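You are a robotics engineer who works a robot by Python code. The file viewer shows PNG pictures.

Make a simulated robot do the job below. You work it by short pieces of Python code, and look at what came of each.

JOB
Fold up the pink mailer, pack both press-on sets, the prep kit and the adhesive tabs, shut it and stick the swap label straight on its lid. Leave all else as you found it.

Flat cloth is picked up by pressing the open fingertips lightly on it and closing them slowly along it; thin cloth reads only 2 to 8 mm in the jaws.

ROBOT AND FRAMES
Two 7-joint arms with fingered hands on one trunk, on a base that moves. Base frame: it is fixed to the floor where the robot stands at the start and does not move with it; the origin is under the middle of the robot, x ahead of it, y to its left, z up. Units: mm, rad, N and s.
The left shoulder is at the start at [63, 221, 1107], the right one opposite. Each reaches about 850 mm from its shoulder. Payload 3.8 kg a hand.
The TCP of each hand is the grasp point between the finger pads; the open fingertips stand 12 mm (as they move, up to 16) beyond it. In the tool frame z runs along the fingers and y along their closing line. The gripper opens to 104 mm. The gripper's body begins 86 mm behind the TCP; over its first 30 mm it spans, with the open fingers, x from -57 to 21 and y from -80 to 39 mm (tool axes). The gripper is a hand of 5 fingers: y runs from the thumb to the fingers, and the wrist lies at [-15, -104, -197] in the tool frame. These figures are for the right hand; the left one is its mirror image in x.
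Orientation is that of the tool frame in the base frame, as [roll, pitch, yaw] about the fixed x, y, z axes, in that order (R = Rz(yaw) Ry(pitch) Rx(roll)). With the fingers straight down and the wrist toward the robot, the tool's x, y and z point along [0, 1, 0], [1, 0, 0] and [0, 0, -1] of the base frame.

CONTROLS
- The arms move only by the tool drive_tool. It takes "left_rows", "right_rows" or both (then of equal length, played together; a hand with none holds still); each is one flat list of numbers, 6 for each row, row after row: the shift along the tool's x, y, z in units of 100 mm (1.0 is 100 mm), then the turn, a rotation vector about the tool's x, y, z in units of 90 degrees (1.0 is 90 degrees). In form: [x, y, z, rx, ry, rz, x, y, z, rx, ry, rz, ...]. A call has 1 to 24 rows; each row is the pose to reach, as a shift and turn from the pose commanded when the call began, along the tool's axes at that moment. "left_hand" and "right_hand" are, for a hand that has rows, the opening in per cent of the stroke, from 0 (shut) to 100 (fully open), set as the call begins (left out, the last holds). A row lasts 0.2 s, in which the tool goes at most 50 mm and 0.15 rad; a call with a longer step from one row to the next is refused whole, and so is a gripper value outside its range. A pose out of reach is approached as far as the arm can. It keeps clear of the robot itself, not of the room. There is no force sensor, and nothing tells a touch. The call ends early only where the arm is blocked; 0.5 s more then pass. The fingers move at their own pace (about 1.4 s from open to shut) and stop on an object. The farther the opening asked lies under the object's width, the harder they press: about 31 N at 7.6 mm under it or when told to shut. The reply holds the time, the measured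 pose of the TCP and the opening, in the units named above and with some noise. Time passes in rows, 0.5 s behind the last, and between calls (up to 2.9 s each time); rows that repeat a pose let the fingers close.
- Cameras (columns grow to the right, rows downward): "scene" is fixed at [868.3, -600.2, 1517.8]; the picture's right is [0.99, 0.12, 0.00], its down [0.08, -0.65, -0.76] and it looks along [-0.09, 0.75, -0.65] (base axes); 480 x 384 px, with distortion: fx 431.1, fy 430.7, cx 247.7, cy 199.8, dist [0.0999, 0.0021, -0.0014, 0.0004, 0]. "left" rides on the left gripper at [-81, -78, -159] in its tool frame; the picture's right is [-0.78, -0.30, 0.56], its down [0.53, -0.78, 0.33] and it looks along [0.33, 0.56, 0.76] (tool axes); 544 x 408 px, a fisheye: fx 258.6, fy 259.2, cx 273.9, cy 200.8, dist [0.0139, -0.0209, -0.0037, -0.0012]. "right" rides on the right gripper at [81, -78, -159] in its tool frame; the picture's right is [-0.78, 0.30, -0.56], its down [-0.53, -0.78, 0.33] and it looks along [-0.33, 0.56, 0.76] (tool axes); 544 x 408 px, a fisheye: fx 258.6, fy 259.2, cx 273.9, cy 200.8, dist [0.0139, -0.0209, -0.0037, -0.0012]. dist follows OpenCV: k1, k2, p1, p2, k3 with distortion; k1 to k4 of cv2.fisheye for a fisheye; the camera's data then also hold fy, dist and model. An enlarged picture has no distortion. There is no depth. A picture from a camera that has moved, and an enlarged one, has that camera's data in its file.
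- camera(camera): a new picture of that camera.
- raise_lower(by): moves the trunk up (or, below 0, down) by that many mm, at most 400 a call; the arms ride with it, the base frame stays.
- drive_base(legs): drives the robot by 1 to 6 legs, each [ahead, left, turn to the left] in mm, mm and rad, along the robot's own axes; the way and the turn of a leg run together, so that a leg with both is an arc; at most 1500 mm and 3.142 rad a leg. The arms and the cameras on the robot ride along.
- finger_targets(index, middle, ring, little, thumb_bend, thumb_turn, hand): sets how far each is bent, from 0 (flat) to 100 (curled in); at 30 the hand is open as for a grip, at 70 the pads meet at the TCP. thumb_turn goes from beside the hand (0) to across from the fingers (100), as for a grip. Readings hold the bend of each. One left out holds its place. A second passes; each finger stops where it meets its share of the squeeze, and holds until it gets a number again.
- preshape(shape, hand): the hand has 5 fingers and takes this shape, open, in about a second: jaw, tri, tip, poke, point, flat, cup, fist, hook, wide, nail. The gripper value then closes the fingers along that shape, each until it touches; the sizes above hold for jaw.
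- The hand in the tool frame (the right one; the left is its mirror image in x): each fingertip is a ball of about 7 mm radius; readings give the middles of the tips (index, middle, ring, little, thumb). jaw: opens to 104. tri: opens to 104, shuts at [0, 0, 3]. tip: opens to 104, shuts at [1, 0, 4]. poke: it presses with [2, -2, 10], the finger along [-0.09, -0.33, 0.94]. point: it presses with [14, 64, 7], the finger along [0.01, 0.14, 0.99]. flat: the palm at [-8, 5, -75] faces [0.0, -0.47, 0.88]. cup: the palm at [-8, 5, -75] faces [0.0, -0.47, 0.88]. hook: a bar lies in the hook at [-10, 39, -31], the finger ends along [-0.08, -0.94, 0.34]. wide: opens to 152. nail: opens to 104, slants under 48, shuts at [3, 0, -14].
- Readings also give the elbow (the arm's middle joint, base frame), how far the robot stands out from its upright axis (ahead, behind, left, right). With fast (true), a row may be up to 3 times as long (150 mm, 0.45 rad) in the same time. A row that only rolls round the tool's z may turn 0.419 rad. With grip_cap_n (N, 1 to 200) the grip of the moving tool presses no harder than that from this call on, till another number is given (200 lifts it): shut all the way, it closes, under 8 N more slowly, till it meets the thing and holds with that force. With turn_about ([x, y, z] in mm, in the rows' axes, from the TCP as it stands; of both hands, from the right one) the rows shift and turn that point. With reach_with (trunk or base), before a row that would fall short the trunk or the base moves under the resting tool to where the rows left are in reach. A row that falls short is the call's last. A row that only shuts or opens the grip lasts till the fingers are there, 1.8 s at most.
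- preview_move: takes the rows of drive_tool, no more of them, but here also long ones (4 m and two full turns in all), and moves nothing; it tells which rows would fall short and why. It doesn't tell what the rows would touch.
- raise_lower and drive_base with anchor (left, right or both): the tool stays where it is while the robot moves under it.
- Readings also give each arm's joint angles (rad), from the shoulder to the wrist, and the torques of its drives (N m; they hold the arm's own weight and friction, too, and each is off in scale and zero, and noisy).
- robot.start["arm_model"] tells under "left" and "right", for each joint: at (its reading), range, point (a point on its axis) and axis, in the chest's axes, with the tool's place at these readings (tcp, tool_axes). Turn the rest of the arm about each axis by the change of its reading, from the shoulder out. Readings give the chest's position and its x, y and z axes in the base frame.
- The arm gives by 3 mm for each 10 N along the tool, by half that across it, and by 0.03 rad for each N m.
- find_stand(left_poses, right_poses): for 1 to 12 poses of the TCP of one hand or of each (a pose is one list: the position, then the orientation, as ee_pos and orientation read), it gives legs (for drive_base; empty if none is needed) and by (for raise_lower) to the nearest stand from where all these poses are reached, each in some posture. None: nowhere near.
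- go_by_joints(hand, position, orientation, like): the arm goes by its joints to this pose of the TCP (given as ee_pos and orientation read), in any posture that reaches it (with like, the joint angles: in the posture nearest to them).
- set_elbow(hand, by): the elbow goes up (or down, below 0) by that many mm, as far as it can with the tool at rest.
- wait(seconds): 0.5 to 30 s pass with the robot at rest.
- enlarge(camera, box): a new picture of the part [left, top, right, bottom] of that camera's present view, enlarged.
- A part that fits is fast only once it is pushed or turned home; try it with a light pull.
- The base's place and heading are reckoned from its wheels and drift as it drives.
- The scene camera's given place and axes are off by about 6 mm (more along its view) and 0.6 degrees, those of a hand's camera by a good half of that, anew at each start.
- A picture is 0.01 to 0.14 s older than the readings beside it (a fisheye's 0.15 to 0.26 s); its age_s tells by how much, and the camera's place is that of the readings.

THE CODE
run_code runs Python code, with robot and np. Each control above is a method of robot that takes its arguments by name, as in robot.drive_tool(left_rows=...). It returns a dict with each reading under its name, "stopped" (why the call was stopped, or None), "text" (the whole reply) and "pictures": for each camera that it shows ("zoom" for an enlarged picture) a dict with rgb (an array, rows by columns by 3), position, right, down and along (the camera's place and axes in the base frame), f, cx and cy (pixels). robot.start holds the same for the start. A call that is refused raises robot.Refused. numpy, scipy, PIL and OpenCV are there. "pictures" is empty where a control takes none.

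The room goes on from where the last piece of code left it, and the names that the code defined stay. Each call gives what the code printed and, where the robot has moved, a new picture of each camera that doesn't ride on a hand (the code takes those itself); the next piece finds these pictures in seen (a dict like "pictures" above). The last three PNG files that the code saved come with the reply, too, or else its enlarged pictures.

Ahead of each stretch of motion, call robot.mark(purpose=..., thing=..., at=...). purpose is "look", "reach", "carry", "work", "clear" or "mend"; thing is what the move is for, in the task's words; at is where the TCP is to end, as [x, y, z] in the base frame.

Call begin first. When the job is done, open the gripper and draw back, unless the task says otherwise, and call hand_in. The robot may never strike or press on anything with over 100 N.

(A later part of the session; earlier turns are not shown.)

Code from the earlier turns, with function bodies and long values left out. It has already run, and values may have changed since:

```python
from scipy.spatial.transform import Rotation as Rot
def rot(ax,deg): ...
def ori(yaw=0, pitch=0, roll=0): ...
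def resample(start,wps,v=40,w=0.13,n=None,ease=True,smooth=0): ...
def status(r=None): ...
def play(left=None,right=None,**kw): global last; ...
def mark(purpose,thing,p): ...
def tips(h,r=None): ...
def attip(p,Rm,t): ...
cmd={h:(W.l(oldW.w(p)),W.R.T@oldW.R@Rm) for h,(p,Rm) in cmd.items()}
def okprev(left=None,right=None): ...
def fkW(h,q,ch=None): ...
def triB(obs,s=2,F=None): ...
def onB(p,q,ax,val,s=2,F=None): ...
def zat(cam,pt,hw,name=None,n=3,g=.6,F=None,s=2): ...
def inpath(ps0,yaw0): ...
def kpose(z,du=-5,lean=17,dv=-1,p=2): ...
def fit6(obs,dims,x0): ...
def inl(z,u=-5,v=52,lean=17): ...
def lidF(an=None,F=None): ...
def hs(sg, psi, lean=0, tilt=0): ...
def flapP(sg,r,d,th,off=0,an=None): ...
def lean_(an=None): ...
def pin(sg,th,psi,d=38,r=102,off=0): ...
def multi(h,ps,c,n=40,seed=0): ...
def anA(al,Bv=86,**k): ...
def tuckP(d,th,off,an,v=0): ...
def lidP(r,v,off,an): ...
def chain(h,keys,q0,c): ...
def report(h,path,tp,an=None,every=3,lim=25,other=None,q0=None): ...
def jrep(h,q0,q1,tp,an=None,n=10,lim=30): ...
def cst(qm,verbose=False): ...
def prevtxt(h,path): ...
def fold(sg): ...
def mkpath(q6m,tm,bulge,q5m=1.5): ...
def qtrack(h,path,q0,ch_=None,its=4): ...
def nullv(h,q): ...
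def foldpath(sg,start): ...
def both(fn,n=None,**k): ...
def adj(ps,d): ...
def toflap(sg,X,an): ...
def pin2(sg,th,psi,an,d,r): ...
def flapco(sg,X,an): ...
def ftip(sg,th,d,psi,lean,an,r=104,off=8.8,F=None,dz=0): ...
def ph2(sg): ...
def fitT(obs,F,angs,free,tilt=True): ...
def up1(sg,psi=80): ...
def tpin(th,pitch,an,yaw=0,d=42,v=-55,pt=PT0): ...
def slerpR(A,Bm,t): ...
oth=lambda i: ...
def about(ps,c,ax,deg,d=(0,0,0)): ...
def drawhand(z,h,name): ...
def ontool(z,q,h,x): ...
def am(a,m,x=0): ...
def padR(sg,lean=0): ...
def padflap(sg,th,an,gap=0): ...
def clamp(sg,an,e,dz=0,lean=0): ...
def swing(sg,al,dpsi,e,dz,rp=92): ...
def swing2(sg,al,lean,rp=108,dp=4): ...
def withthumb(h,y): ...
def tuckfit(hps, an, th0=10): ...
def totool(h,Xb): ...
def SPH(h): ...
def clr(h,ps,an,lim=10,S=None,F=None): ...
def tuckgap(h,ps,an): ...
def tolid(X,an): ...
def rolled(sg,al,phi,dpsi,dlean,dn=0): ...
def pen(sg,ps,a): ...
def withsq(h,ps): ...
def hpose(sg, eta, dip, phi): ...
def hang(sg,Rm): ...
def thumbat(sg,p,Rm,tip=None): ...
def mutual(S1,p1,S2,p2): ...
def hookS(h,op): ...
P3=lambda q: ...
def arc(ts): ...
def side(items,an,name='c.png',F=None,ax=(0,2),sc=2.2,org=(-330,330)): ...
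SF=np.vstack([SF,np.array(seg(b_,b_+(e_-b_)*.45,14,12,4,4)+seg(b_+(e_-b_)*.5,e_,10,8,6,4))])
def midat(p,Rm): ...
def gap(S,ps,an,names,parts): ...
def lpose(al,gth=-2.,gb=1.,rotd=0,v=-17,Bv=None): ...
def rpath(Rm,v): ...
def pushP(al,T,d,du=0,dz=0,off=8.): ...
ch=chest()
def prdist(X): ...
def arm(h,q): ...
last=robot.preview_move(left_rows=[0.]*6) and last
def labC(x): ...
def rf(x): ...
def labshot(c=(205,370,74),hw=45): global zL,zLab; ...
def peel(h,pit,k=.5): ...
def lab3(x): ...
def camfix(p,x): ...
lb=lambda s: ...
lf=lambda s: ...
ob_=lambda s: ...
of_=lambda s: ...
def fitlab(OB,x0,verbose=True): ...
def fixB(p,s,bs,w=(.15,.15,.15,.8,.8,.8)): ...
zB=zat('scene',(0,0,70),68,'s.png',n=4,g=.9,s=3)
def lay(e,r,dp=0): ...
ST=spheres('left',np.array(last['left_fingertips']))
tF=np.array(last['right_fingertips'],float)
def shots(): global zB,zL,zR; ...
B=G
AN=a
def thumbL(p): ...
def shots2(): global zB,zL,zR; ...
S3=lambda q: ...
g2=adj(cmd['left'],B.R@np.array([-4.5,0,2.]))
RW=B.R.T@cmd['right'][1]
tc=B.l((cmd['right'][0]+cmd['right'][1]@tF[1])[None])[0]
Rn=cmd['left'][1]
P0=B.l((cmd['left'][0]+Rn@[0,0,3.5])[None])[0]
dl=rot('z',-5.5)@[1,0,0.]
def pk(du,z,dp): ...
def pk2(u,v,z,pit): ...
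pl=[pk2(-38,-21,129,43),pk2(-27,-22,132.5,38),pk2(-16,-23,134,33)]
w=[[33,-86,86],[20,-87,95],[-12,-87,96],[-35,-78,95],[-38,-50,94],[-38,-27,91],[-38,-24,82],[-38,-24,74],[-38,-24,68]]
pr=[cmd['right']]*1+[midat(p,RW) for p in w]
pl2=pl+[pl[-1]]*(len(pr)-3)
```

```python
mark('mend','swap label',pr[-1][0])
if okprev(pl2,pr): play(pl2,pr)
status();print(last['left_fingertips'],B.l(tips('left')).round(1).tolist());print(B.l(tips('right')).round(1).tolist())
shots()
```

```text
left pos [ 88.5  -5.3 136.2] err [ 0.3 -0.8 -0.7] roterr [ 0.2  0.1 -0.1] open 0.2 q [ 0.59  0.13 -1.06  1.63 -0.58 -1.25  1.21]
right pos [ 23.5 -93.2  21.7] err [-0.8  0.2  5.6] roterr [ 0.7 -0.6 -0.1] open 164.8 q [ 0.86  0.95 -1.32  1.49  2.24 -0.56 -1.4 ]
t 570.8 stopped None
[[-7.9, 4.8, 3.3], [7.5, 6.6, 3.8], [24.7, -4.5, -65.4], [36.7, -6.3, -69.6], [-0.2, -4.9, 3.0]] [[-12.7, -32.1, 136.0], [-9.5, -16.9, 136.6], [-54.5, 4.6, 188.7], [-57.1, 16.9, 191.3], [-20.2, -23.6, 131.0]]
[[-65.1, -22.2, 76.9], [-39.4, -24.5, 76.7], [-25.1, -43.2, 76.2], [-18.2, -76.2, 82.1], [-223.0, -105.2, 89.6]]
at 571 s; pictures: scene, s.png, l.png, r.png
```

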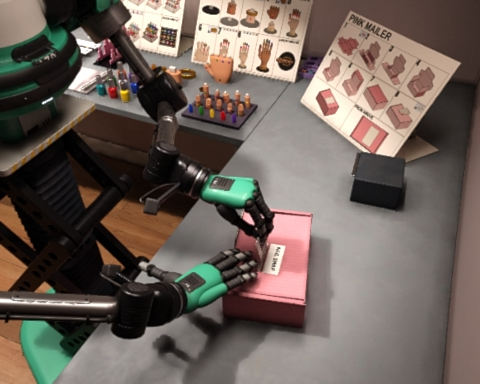

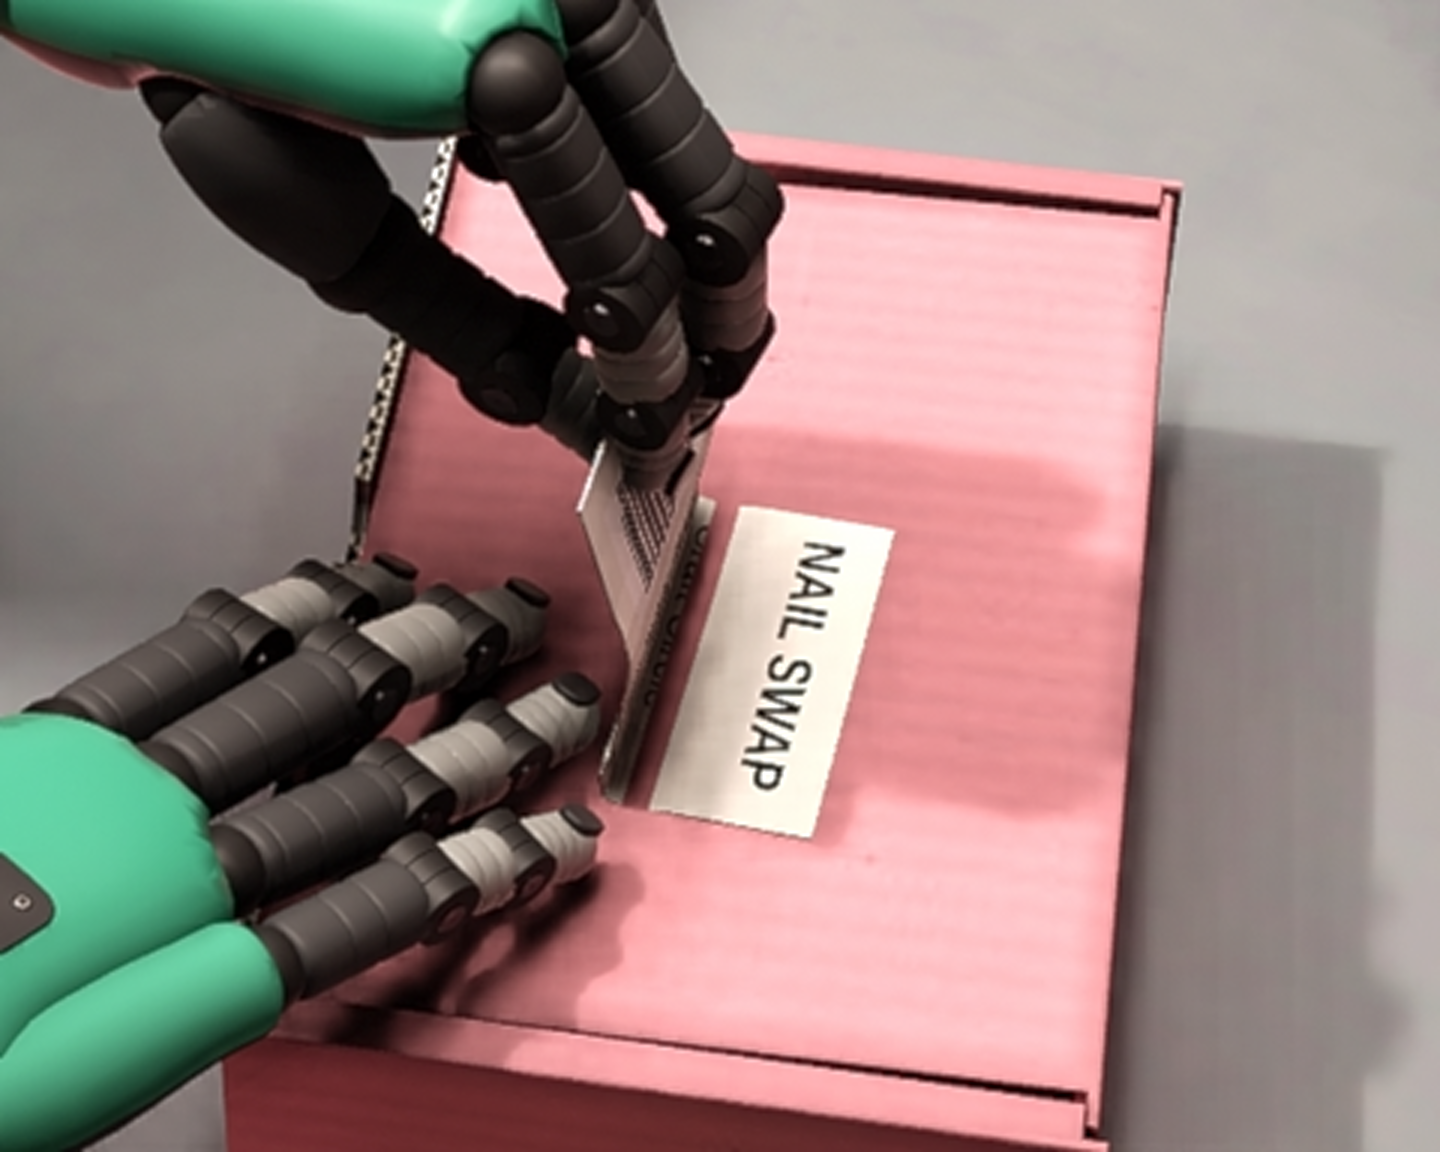

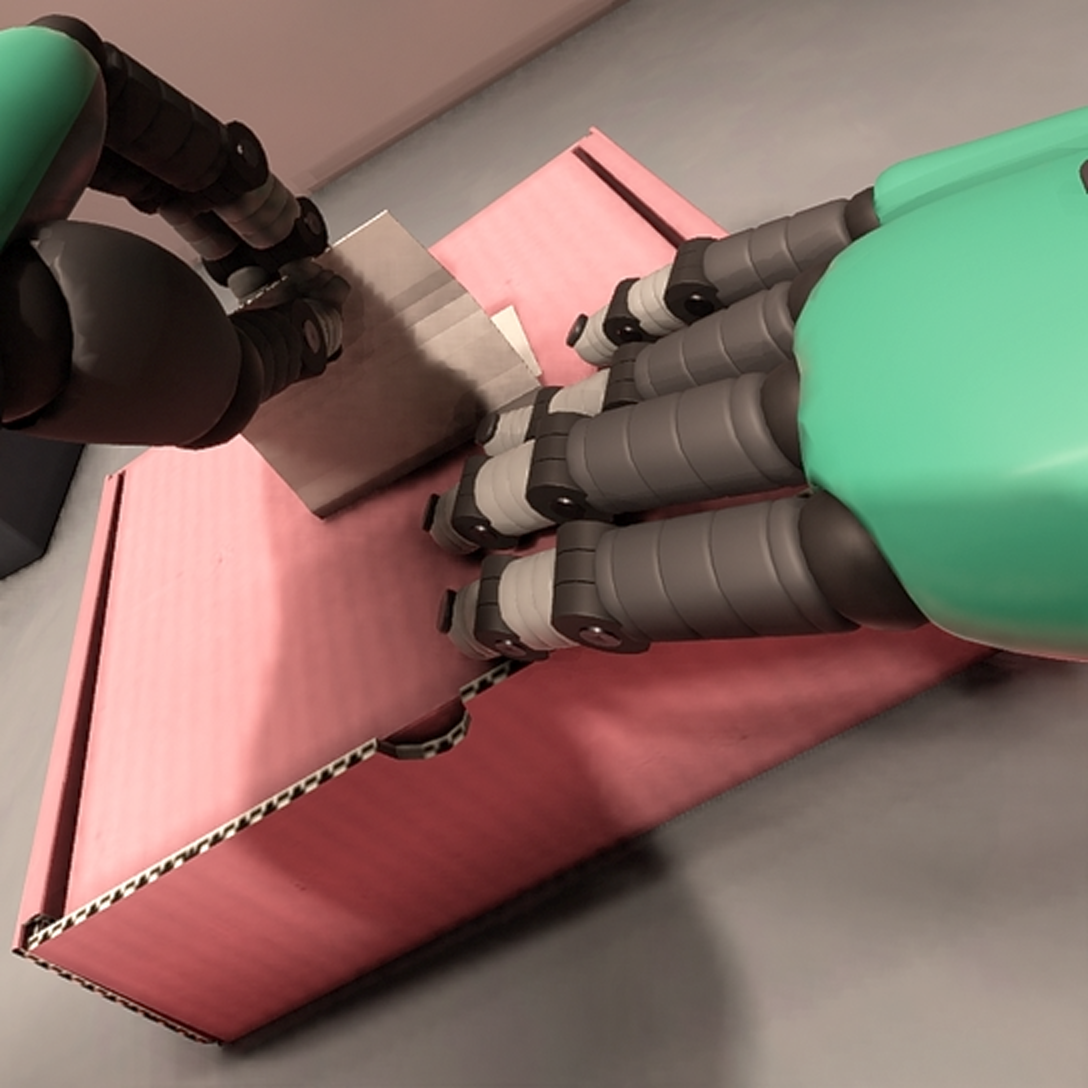

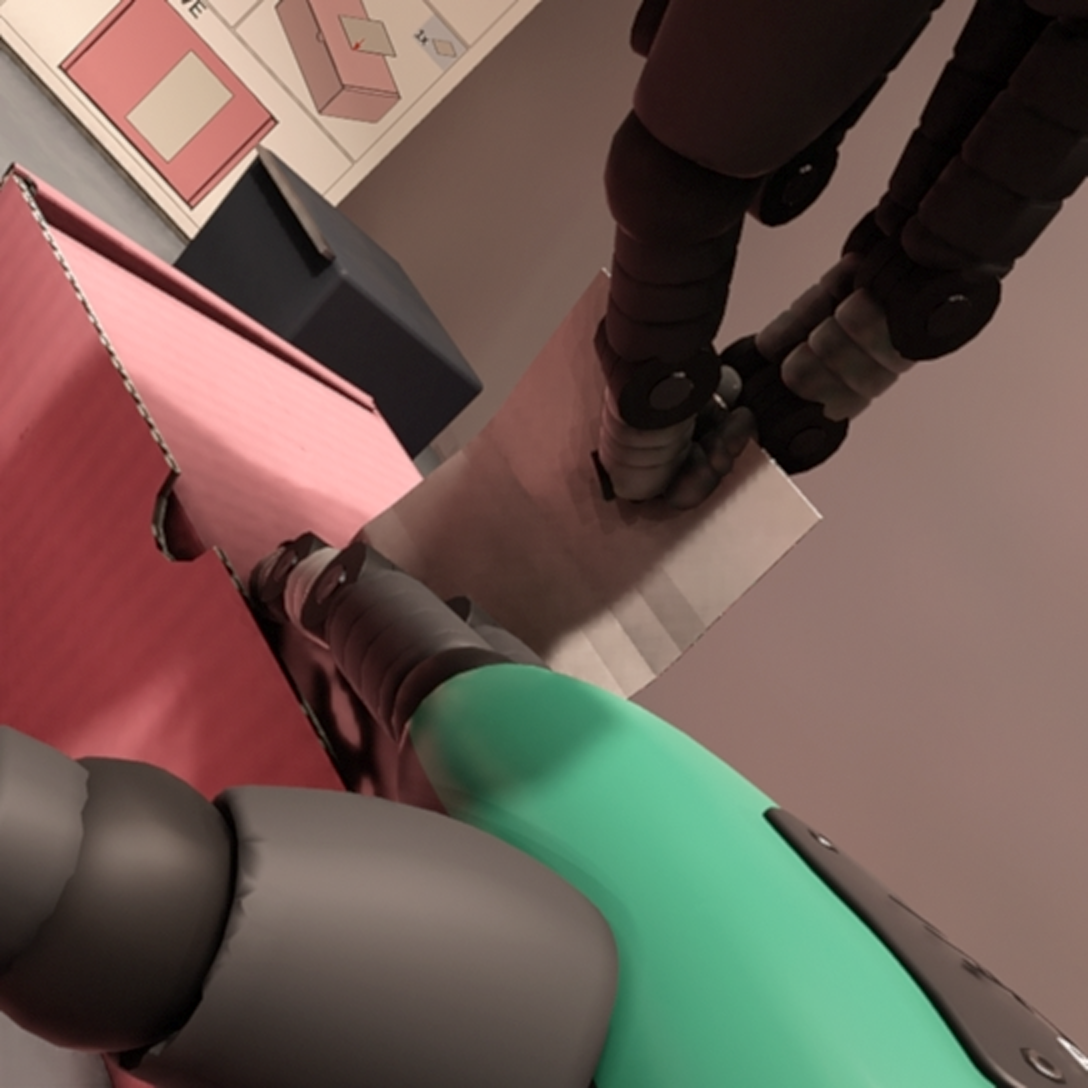

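```python
pl=[pk2(-14,-23,136,31),pk2(-12,-23,139,29),pk2(-10,-23,142,28),pk2(-9,-23,145,28),pk2(-8,-23,148,28)]
pr=[midat([-38,-24,z],RW) for z in (67,66,65,65,65)]
mark('mend','swap label',pl[-1][0])
if okprev(pl,pr): play(pl,pr,grip_cap_n=20)
status();print(last['left_fingertips'],B.l(tips('left')).round(1).tolist());print(B.l(tips('right')).round(1).tolist())
shots()
```

```text
left pos [ 96.2  -3.7 151.7] err [-0.2 -0.5  0.6] roterr [-0.2  0.2 -0.1] open 0.2 q [ 0.63  0.1  -1.    1.64 -0.44 -1.3   1.1 ]
right pos [ 25.1 -93.5  19.1] err [ 0.8 -0.   6. ] roterr [ 1.1 -0.8  0.2] open 164.9 q [ 0.84  0.94 -1.31  1.48  2.26 -0.56 -1.43]
t 572.2 stopped None
[[-8.7, 4.3, 3.5], [9.3, 3.4, 4.4], [24.7, -4.5, -65.4], [36.7, -6.3, -69.6], [0.9, -1.1, 0.8]] [[-5.3, -32.5, 150.7], [-3.9, -14.5, 149.4], [-41.8, 4.9, 207.4], [-44.1, 17.2, 210.2], [-10.4, -22.3, 150.5]]
[[-64.2, -23.1, 76.1], [-39.0, -23.9, 76.4], [-24.2, -43.8, 74.6], [-17.0, -76.7, 79.9], [-221.7, -106.7, 86.5]]
at 572 s; pictures: scene, s.png, l.png, r.png
```

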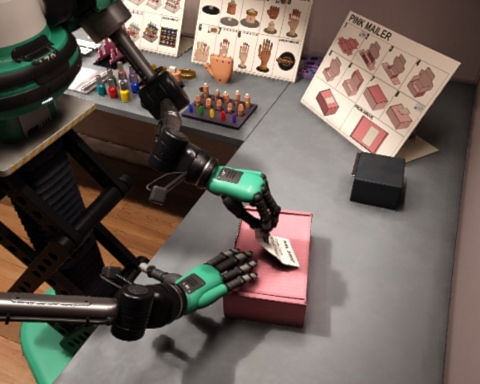

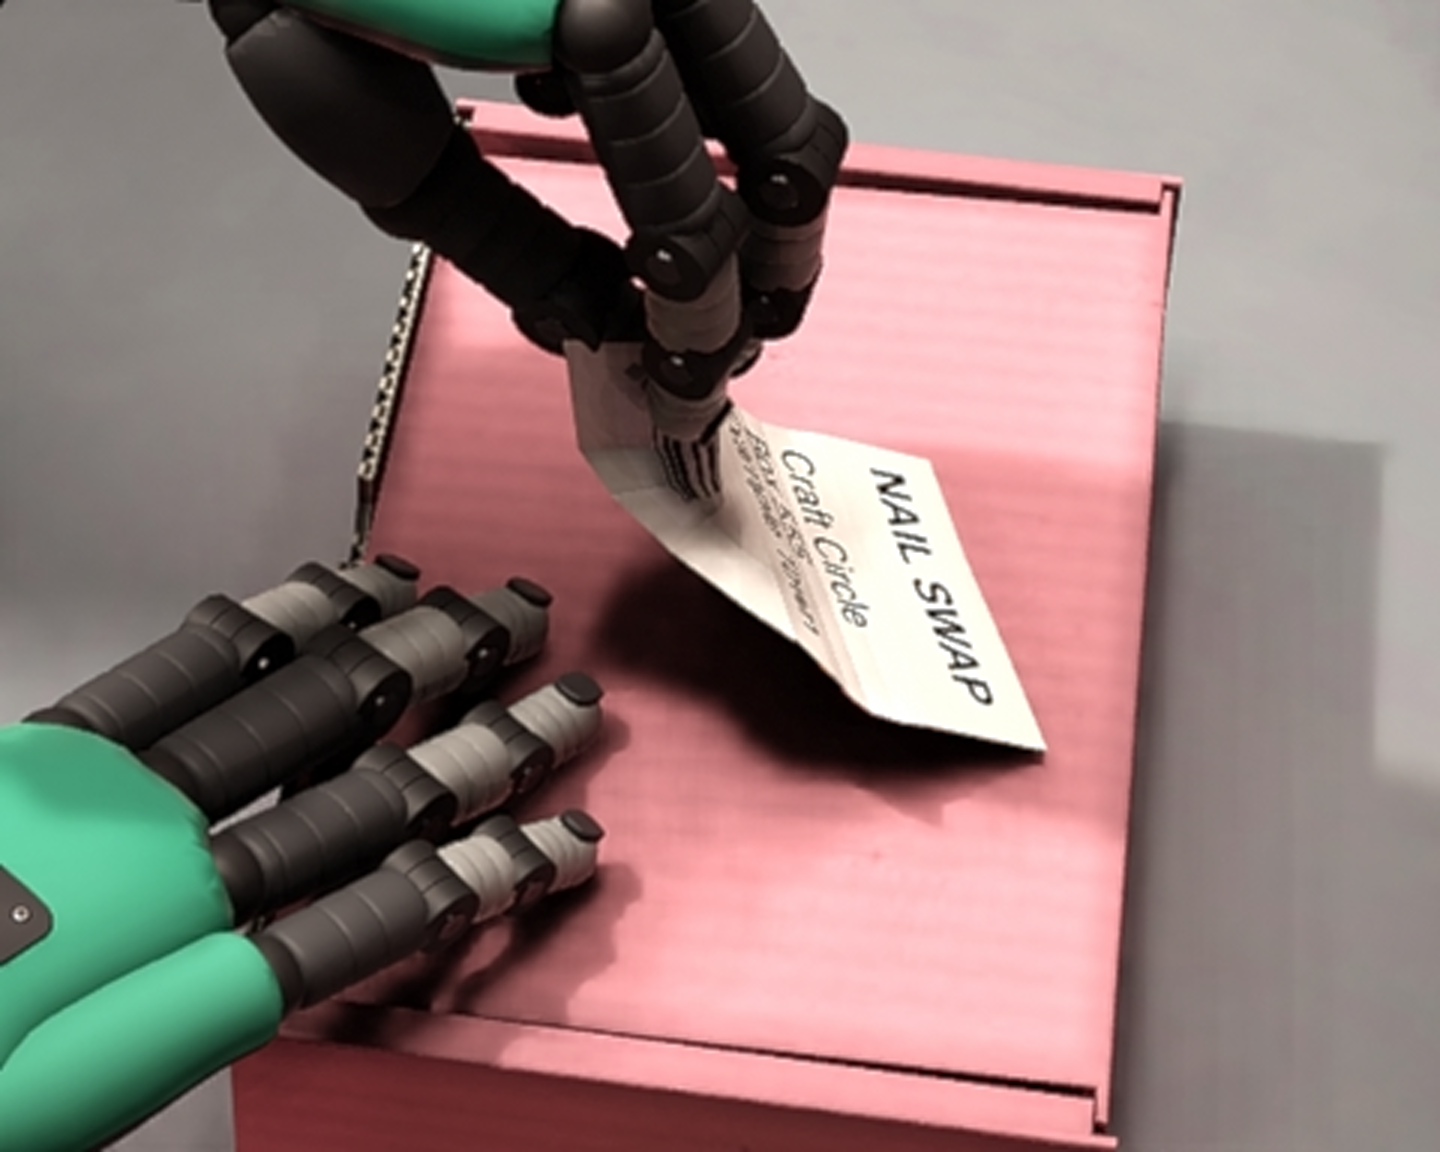

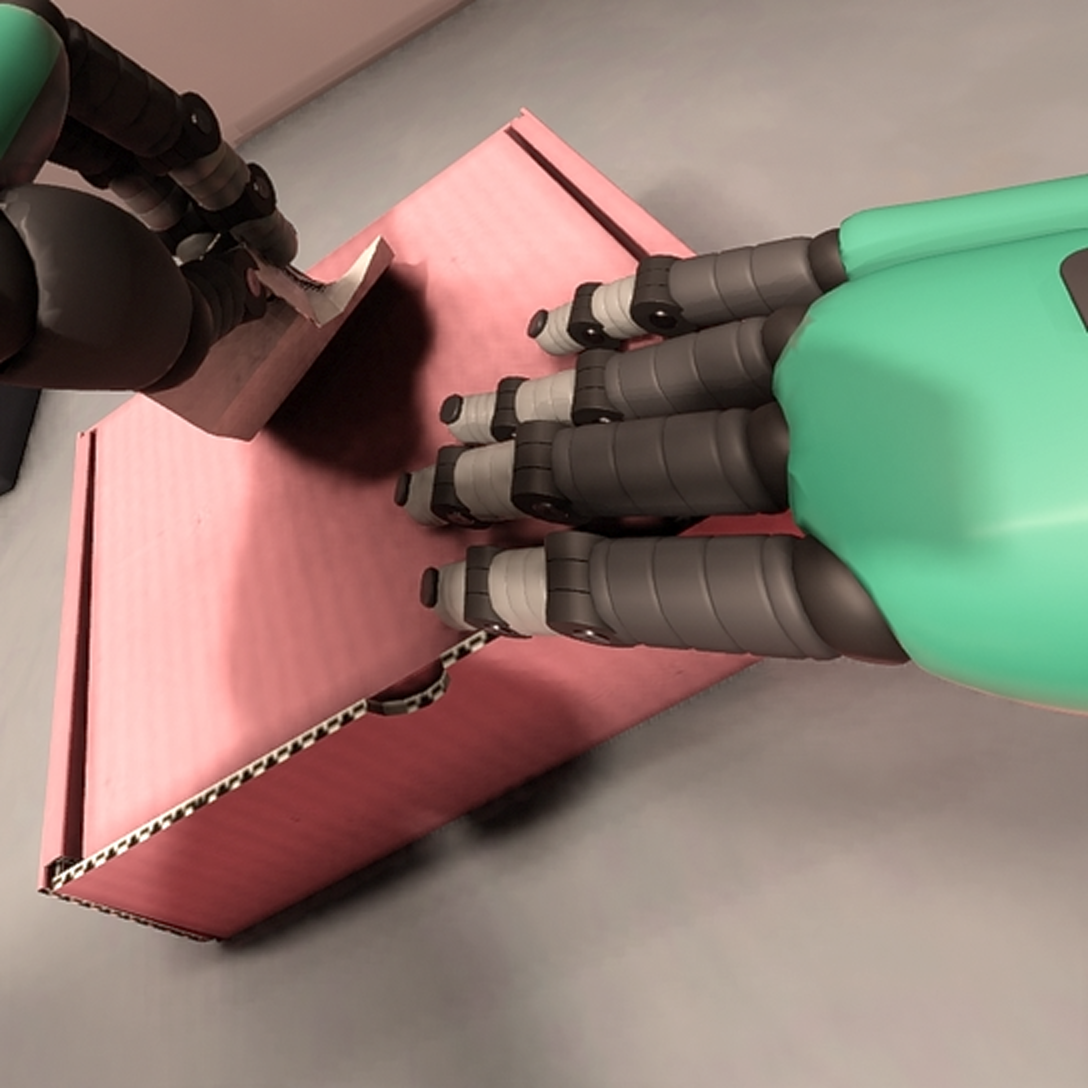

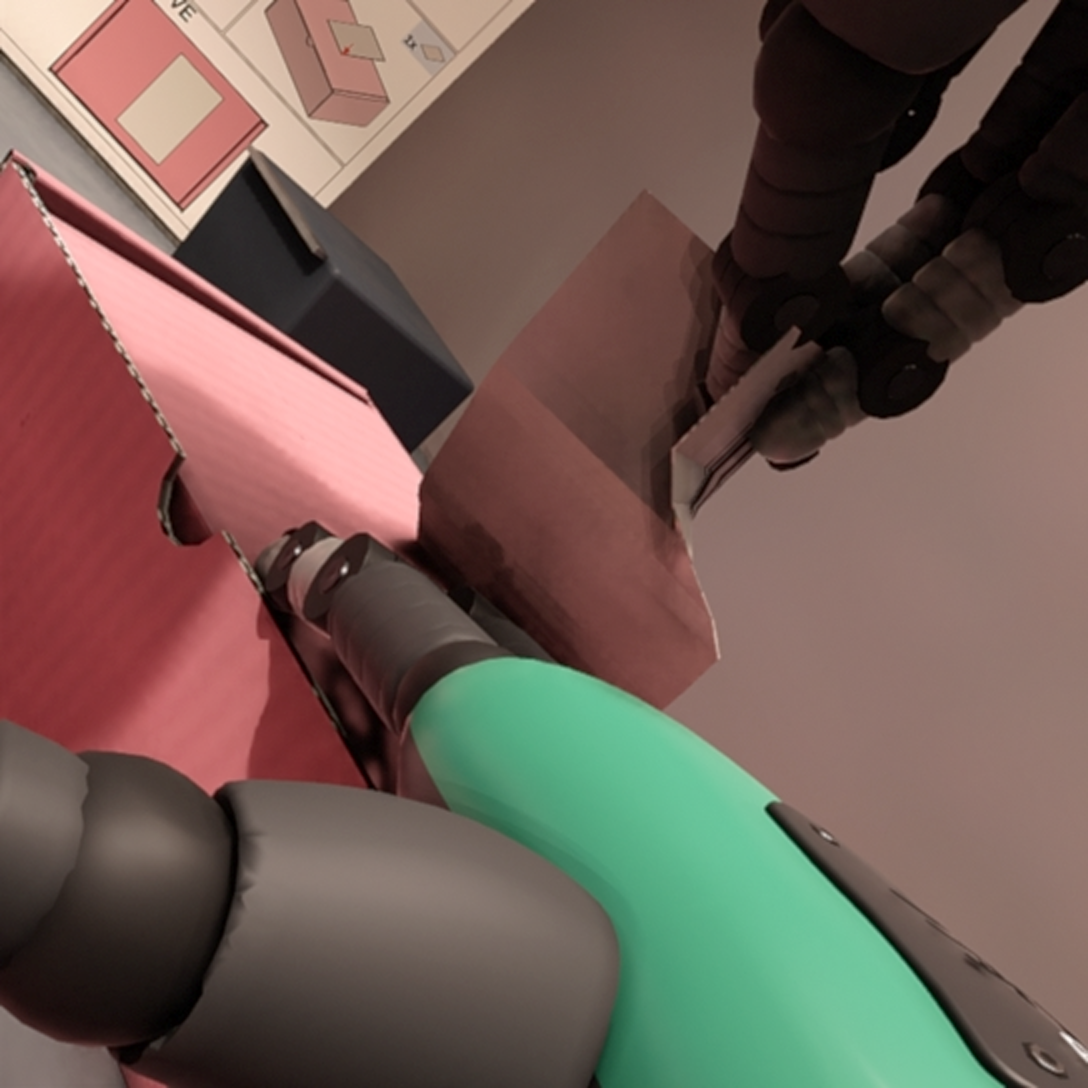

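```python
zL=zat('left',(15,-15,110),50,'l.png',n=4,g=.5,s=2)
zR=zat('right',(0,-25,120),70,'r.png',n=4,g=.5,s=2)
zS=zat('scene',(10,-20,115),36,'s.png',n=5,g=.6,s=3)
```

```text
at 572 s; pictures: l.png, r.png, s.png
```

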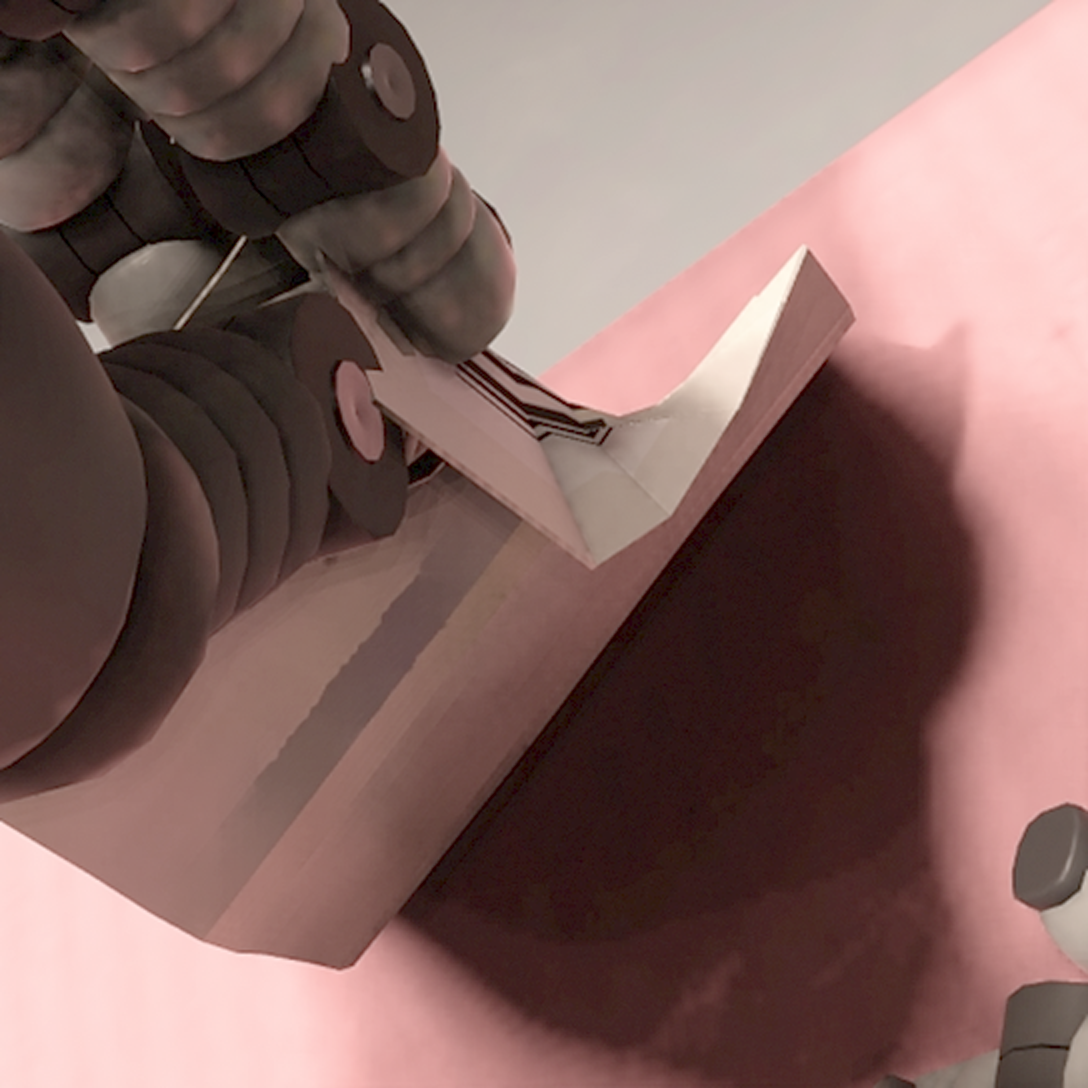

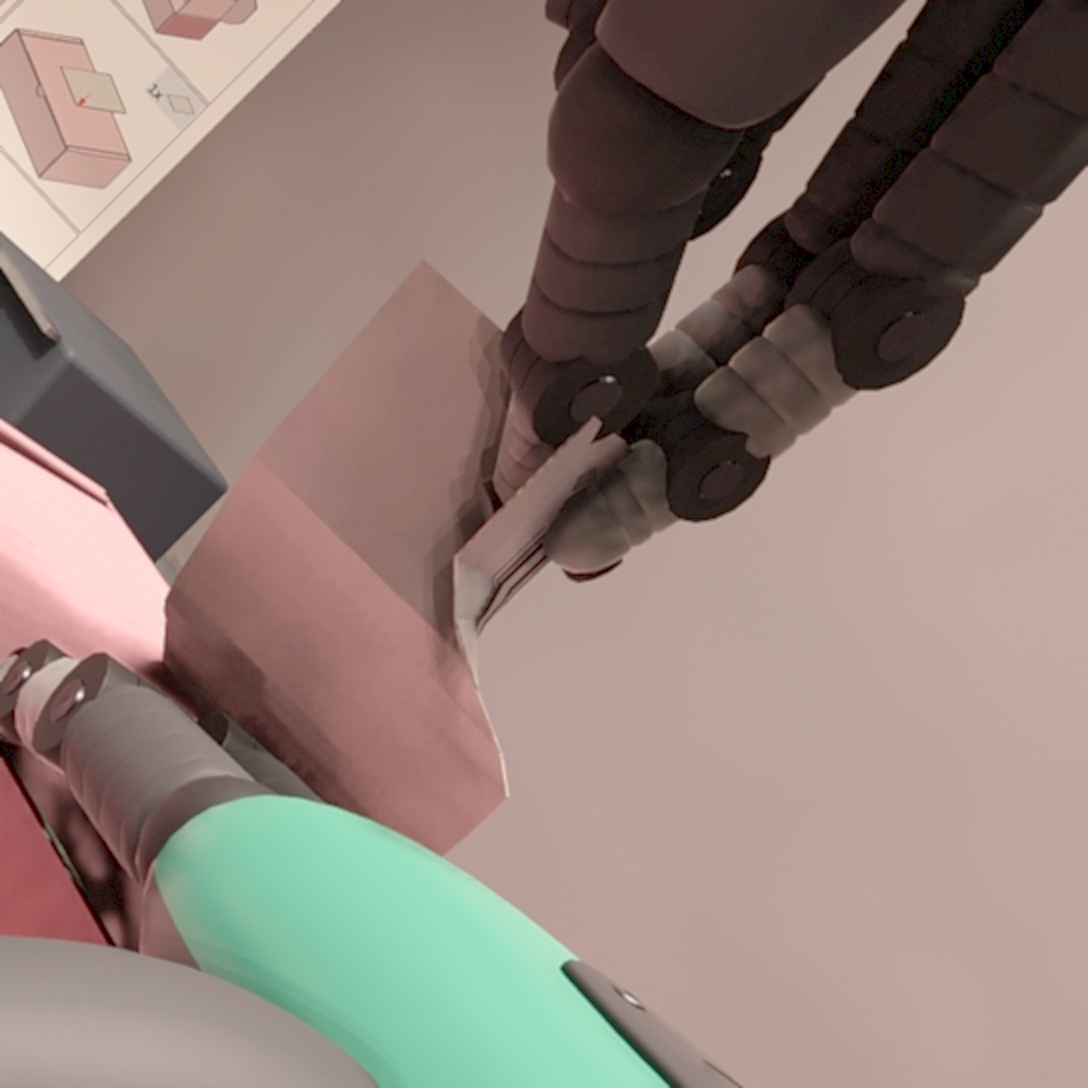

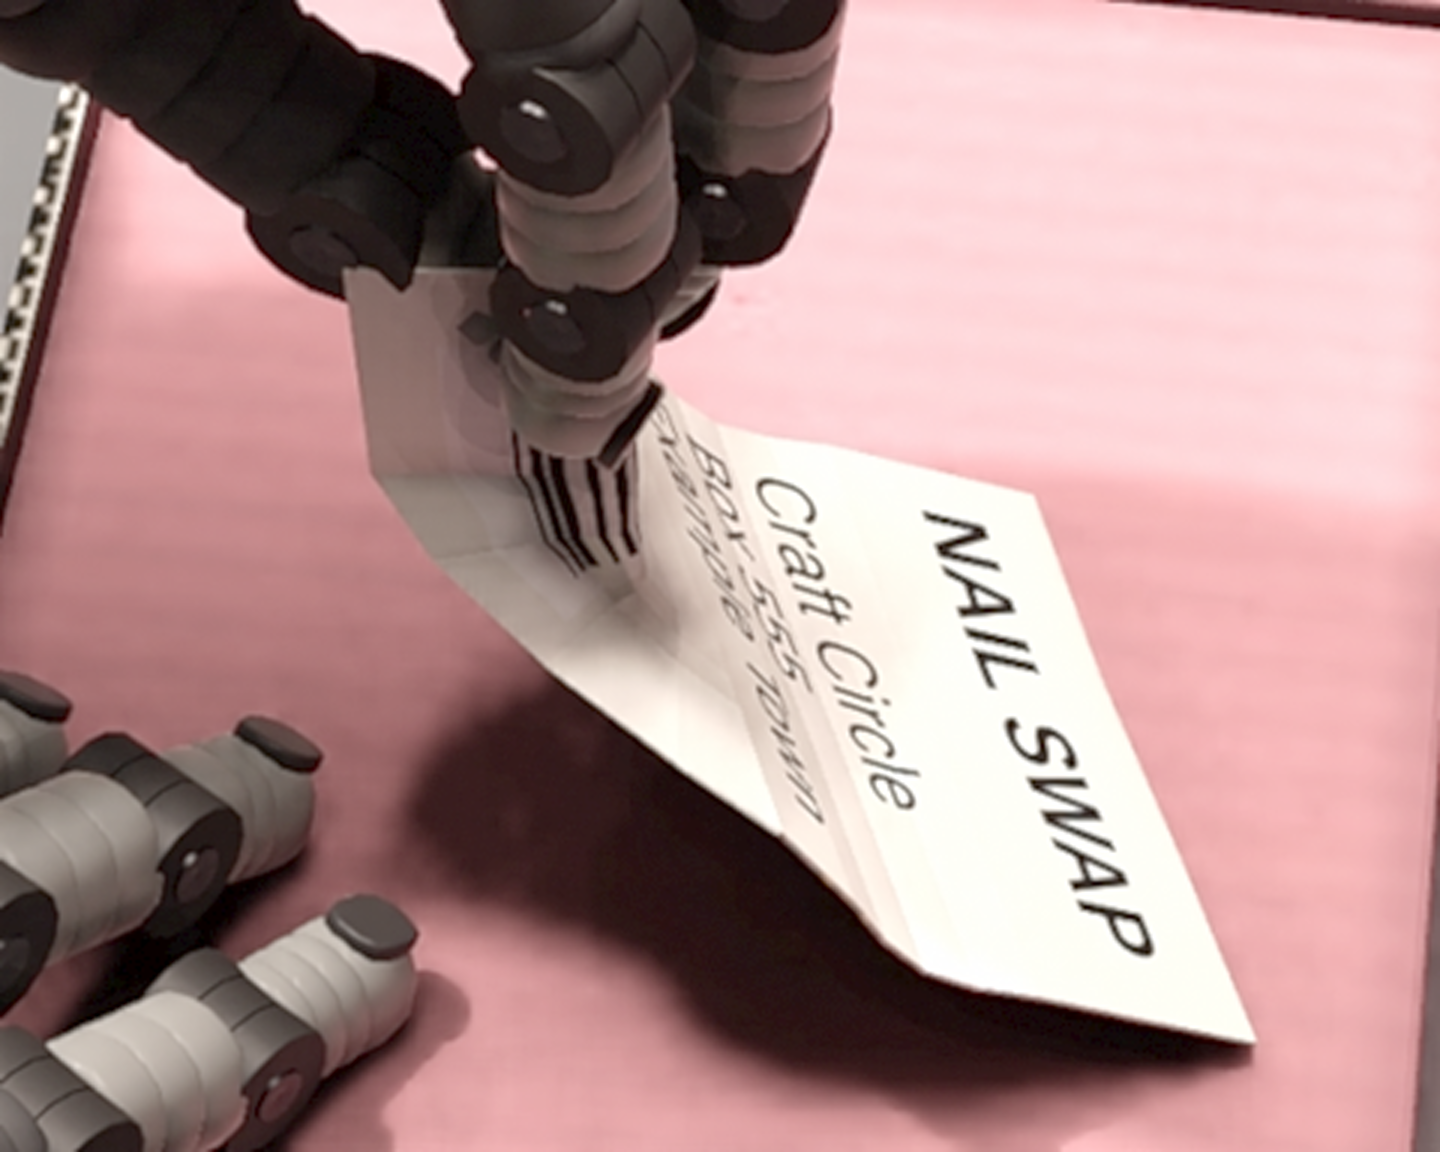

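```python
print('S2 right top',triB([(zS,S3((783,835))),(zL,(803,245)),(zR,(508,797))]))
print('h2 right',triB([(zS,S3((925,973))),(zL,(855,318))]))
print('h2 left',triB([(zS,S3((830,445))),(zL,(345,968))]),triB([(zS,S3((720,425))),(zL,(205,940))]),triB([(zR,(167,605)),(zL,(205,940))]))
print('wing corner',triB([(zS,S3((343,268))),(zR,(596,416))]),'wing low',triB([(zS,S3((372,470))),(zR,(455,557)),(zL,(596,568))]))
for z in (74,80,86): print(z,onB(zS,(1255,1045),2,z,3),onB(zS,(1032,494),2,z,3))
obs=[(zB,'lid',(148.3,108,-1.8),P3((1163,213))),(zB,'oL',(75.5,192.4,-1.8),P3((1183,177))),(zB,'lid',(148.3,-108,-1.8),P3((1099,1091))),(zB,'oR',(75.5,-192.4,-1.8),P3((1116,1144))),(zB,'oL',(-75.5,192.4,-1.8),P3((458,98)))]
G,a=fitT(obs,B,{**AN,'F':89},['lid'],tilt=False)
```

```text
S2 right top (array([ 19. , -48.5, 114.1]), array([0.4, 0.5, 0.6]))
h2 right (array([ 32.8, -44.6,  92.9]), array([0.1, 0.1]))
h2 left (array([11.5, 34. , 78. ]), array([1.1, 1.1])) (array([ 2.3, 29.6, 93.9]), array([6.5, 6.5])) (array([21.7, 44.9, 82.1]), array([2.8, 2.8]))
wing corner (array([-27. , -29.8, 159. ]), array([0.2, 0.2])) wing low (array([-23.6, -30.7, 134.1]), array([0.1, 0.5, 0.5]))
74 [ 63.9 -30.3  74. ] [32.6 37.  74. ]
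80 [ 64.  -35.4  80. ] [33.  31.3 80. ]
86 [ 64.1 -40.5  86. ] [33.4 25.6 86. ]
pose [105.2  23.7] 12.0 tilt 0.0 dS [-0.  -0.  -0.5] {'lid': 46.7} res [0.4 0.7 1.6 1.  0.2]
at 572 s; pictures: none, as the robot has not moved
```

```python
rw=B.R@np.array([-.35,.925,-.15]);rw/=np.linalg.norm(rw)
G.o[2]=0;B=G;AN['F']=89
vb=B.R[:,1];ax=np.cross(rw,vb);Rr=Rot.from_rotvec(ax/np.linalg.norm(ax)*np.arcsin(np.linalg.norm(ax))).as_matrix()
R1=cmd['left'][1];R2=B.R@rot('y',-30)@B.R.T@Rr@R1
Pw=cmd['left'][0]+R1@[0,0,3.5];print(B.l(Pw[None]),(B.R.T@R2).round(2))
w=[attip(Pw+[0,0,22],slerpR(R1,R2,.15),[0,0,3.5]),attip(B.w(np.array([-22,-20,186.])),slerpR(R1,R2,.6),[0,0,3.5]),attip(B.w(np.array([-28,-20,188.])),R2,[0,0,3.5])]
pl=resample(cmd['left'],w,v=20,w=.11,smooth=1)
RW=B.R.T@cmd['right'][1];tc=B.l((cmd['right'][0]+cmd['right'][1]@tF[1])[None])[0]
RW2=B.R.T@hpose(-1,58,22,90)
pr=resample(cmd['right'],[midat([tc[0],tc[1]-2,88],RW),midat([-35,-70,102],RW),midat([-20,-135,112],RW2)],n=len(pl),smooth=1)
Q=qtrack('left',pl,last['left_joint angles']);print(len(pl),Q[-1].round(2),fkW('left',Q[-1],ch)[1][[3,5]].round(),[round(mutual(SF,a,ST,b)) for a,b in zip(pr,pl)])
mark('mend','swap label',pl[-1][0])
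if okprev(pl,pr): play(pl,pr,grip_cap_n=8)
status();print(last['left_fingertips'],B.l(tips('left')).round(1).tolist())
def shots3(c=(0,-17,120)):
    global zB,zL,zR
    zB=zat('scene',(0,0,85),72,'s.png',n=4,g=.8,s=3)
    zL=zat('left',c,100,'l.png',n=2,g=.6,s=2)
    zR=zat('right',c,85,'r.png',n=2,g=.6,s=2)
shots3()
```

```text
[[-12.5902188  -24.73133605 148.        ]] [[ 0.31  0.47  0.83]
 [ 0.89 -0.46 -0.07]
 [ 0.34  0.76 -0.55]]
7 [ 0.66  0.31 -1.25  1.78 -0.86 -1.11  1.11] [[-264.  333.  215.]
 [-140.   28.  225.]] [63, 63, 67, 78, 90, 100, 109]
left pos [ 77.5  -0.5 189.7] err [-1.5  1.6 -0.2] roterr [-0.1 -0.2 -0.2] open 0.2 q [ 0.65  0.32 -1.25  1.78 -0.87 -1.1   1.12]
right pos [  71.2 -196.8   60.5] err [0.3 1.2 0.4] roterr [0.2 0.1 0.3] open 164.6 q [ 0.93  0.97 -1.22  1.22  2.35 -0.91 -1.54]
t 574.1 stopped None
[[-8.5, 4.1, 2.9], [8.6, 4.4, 2.6], [24.7, -4.5, -65.4], [36.7, -6.3, -69.6], [0.2, -3.3, 2.2]] [[-30.4, -27.5, 188.3], [-25.2, -12.5, 194.6], [-80.9, 11.1, 230.8], [-81.5, 22.9, 235.8], [-31.7, -16.4, 186.1]]
at 574 s; pictures: scene, s.png, l.png, r.png
```

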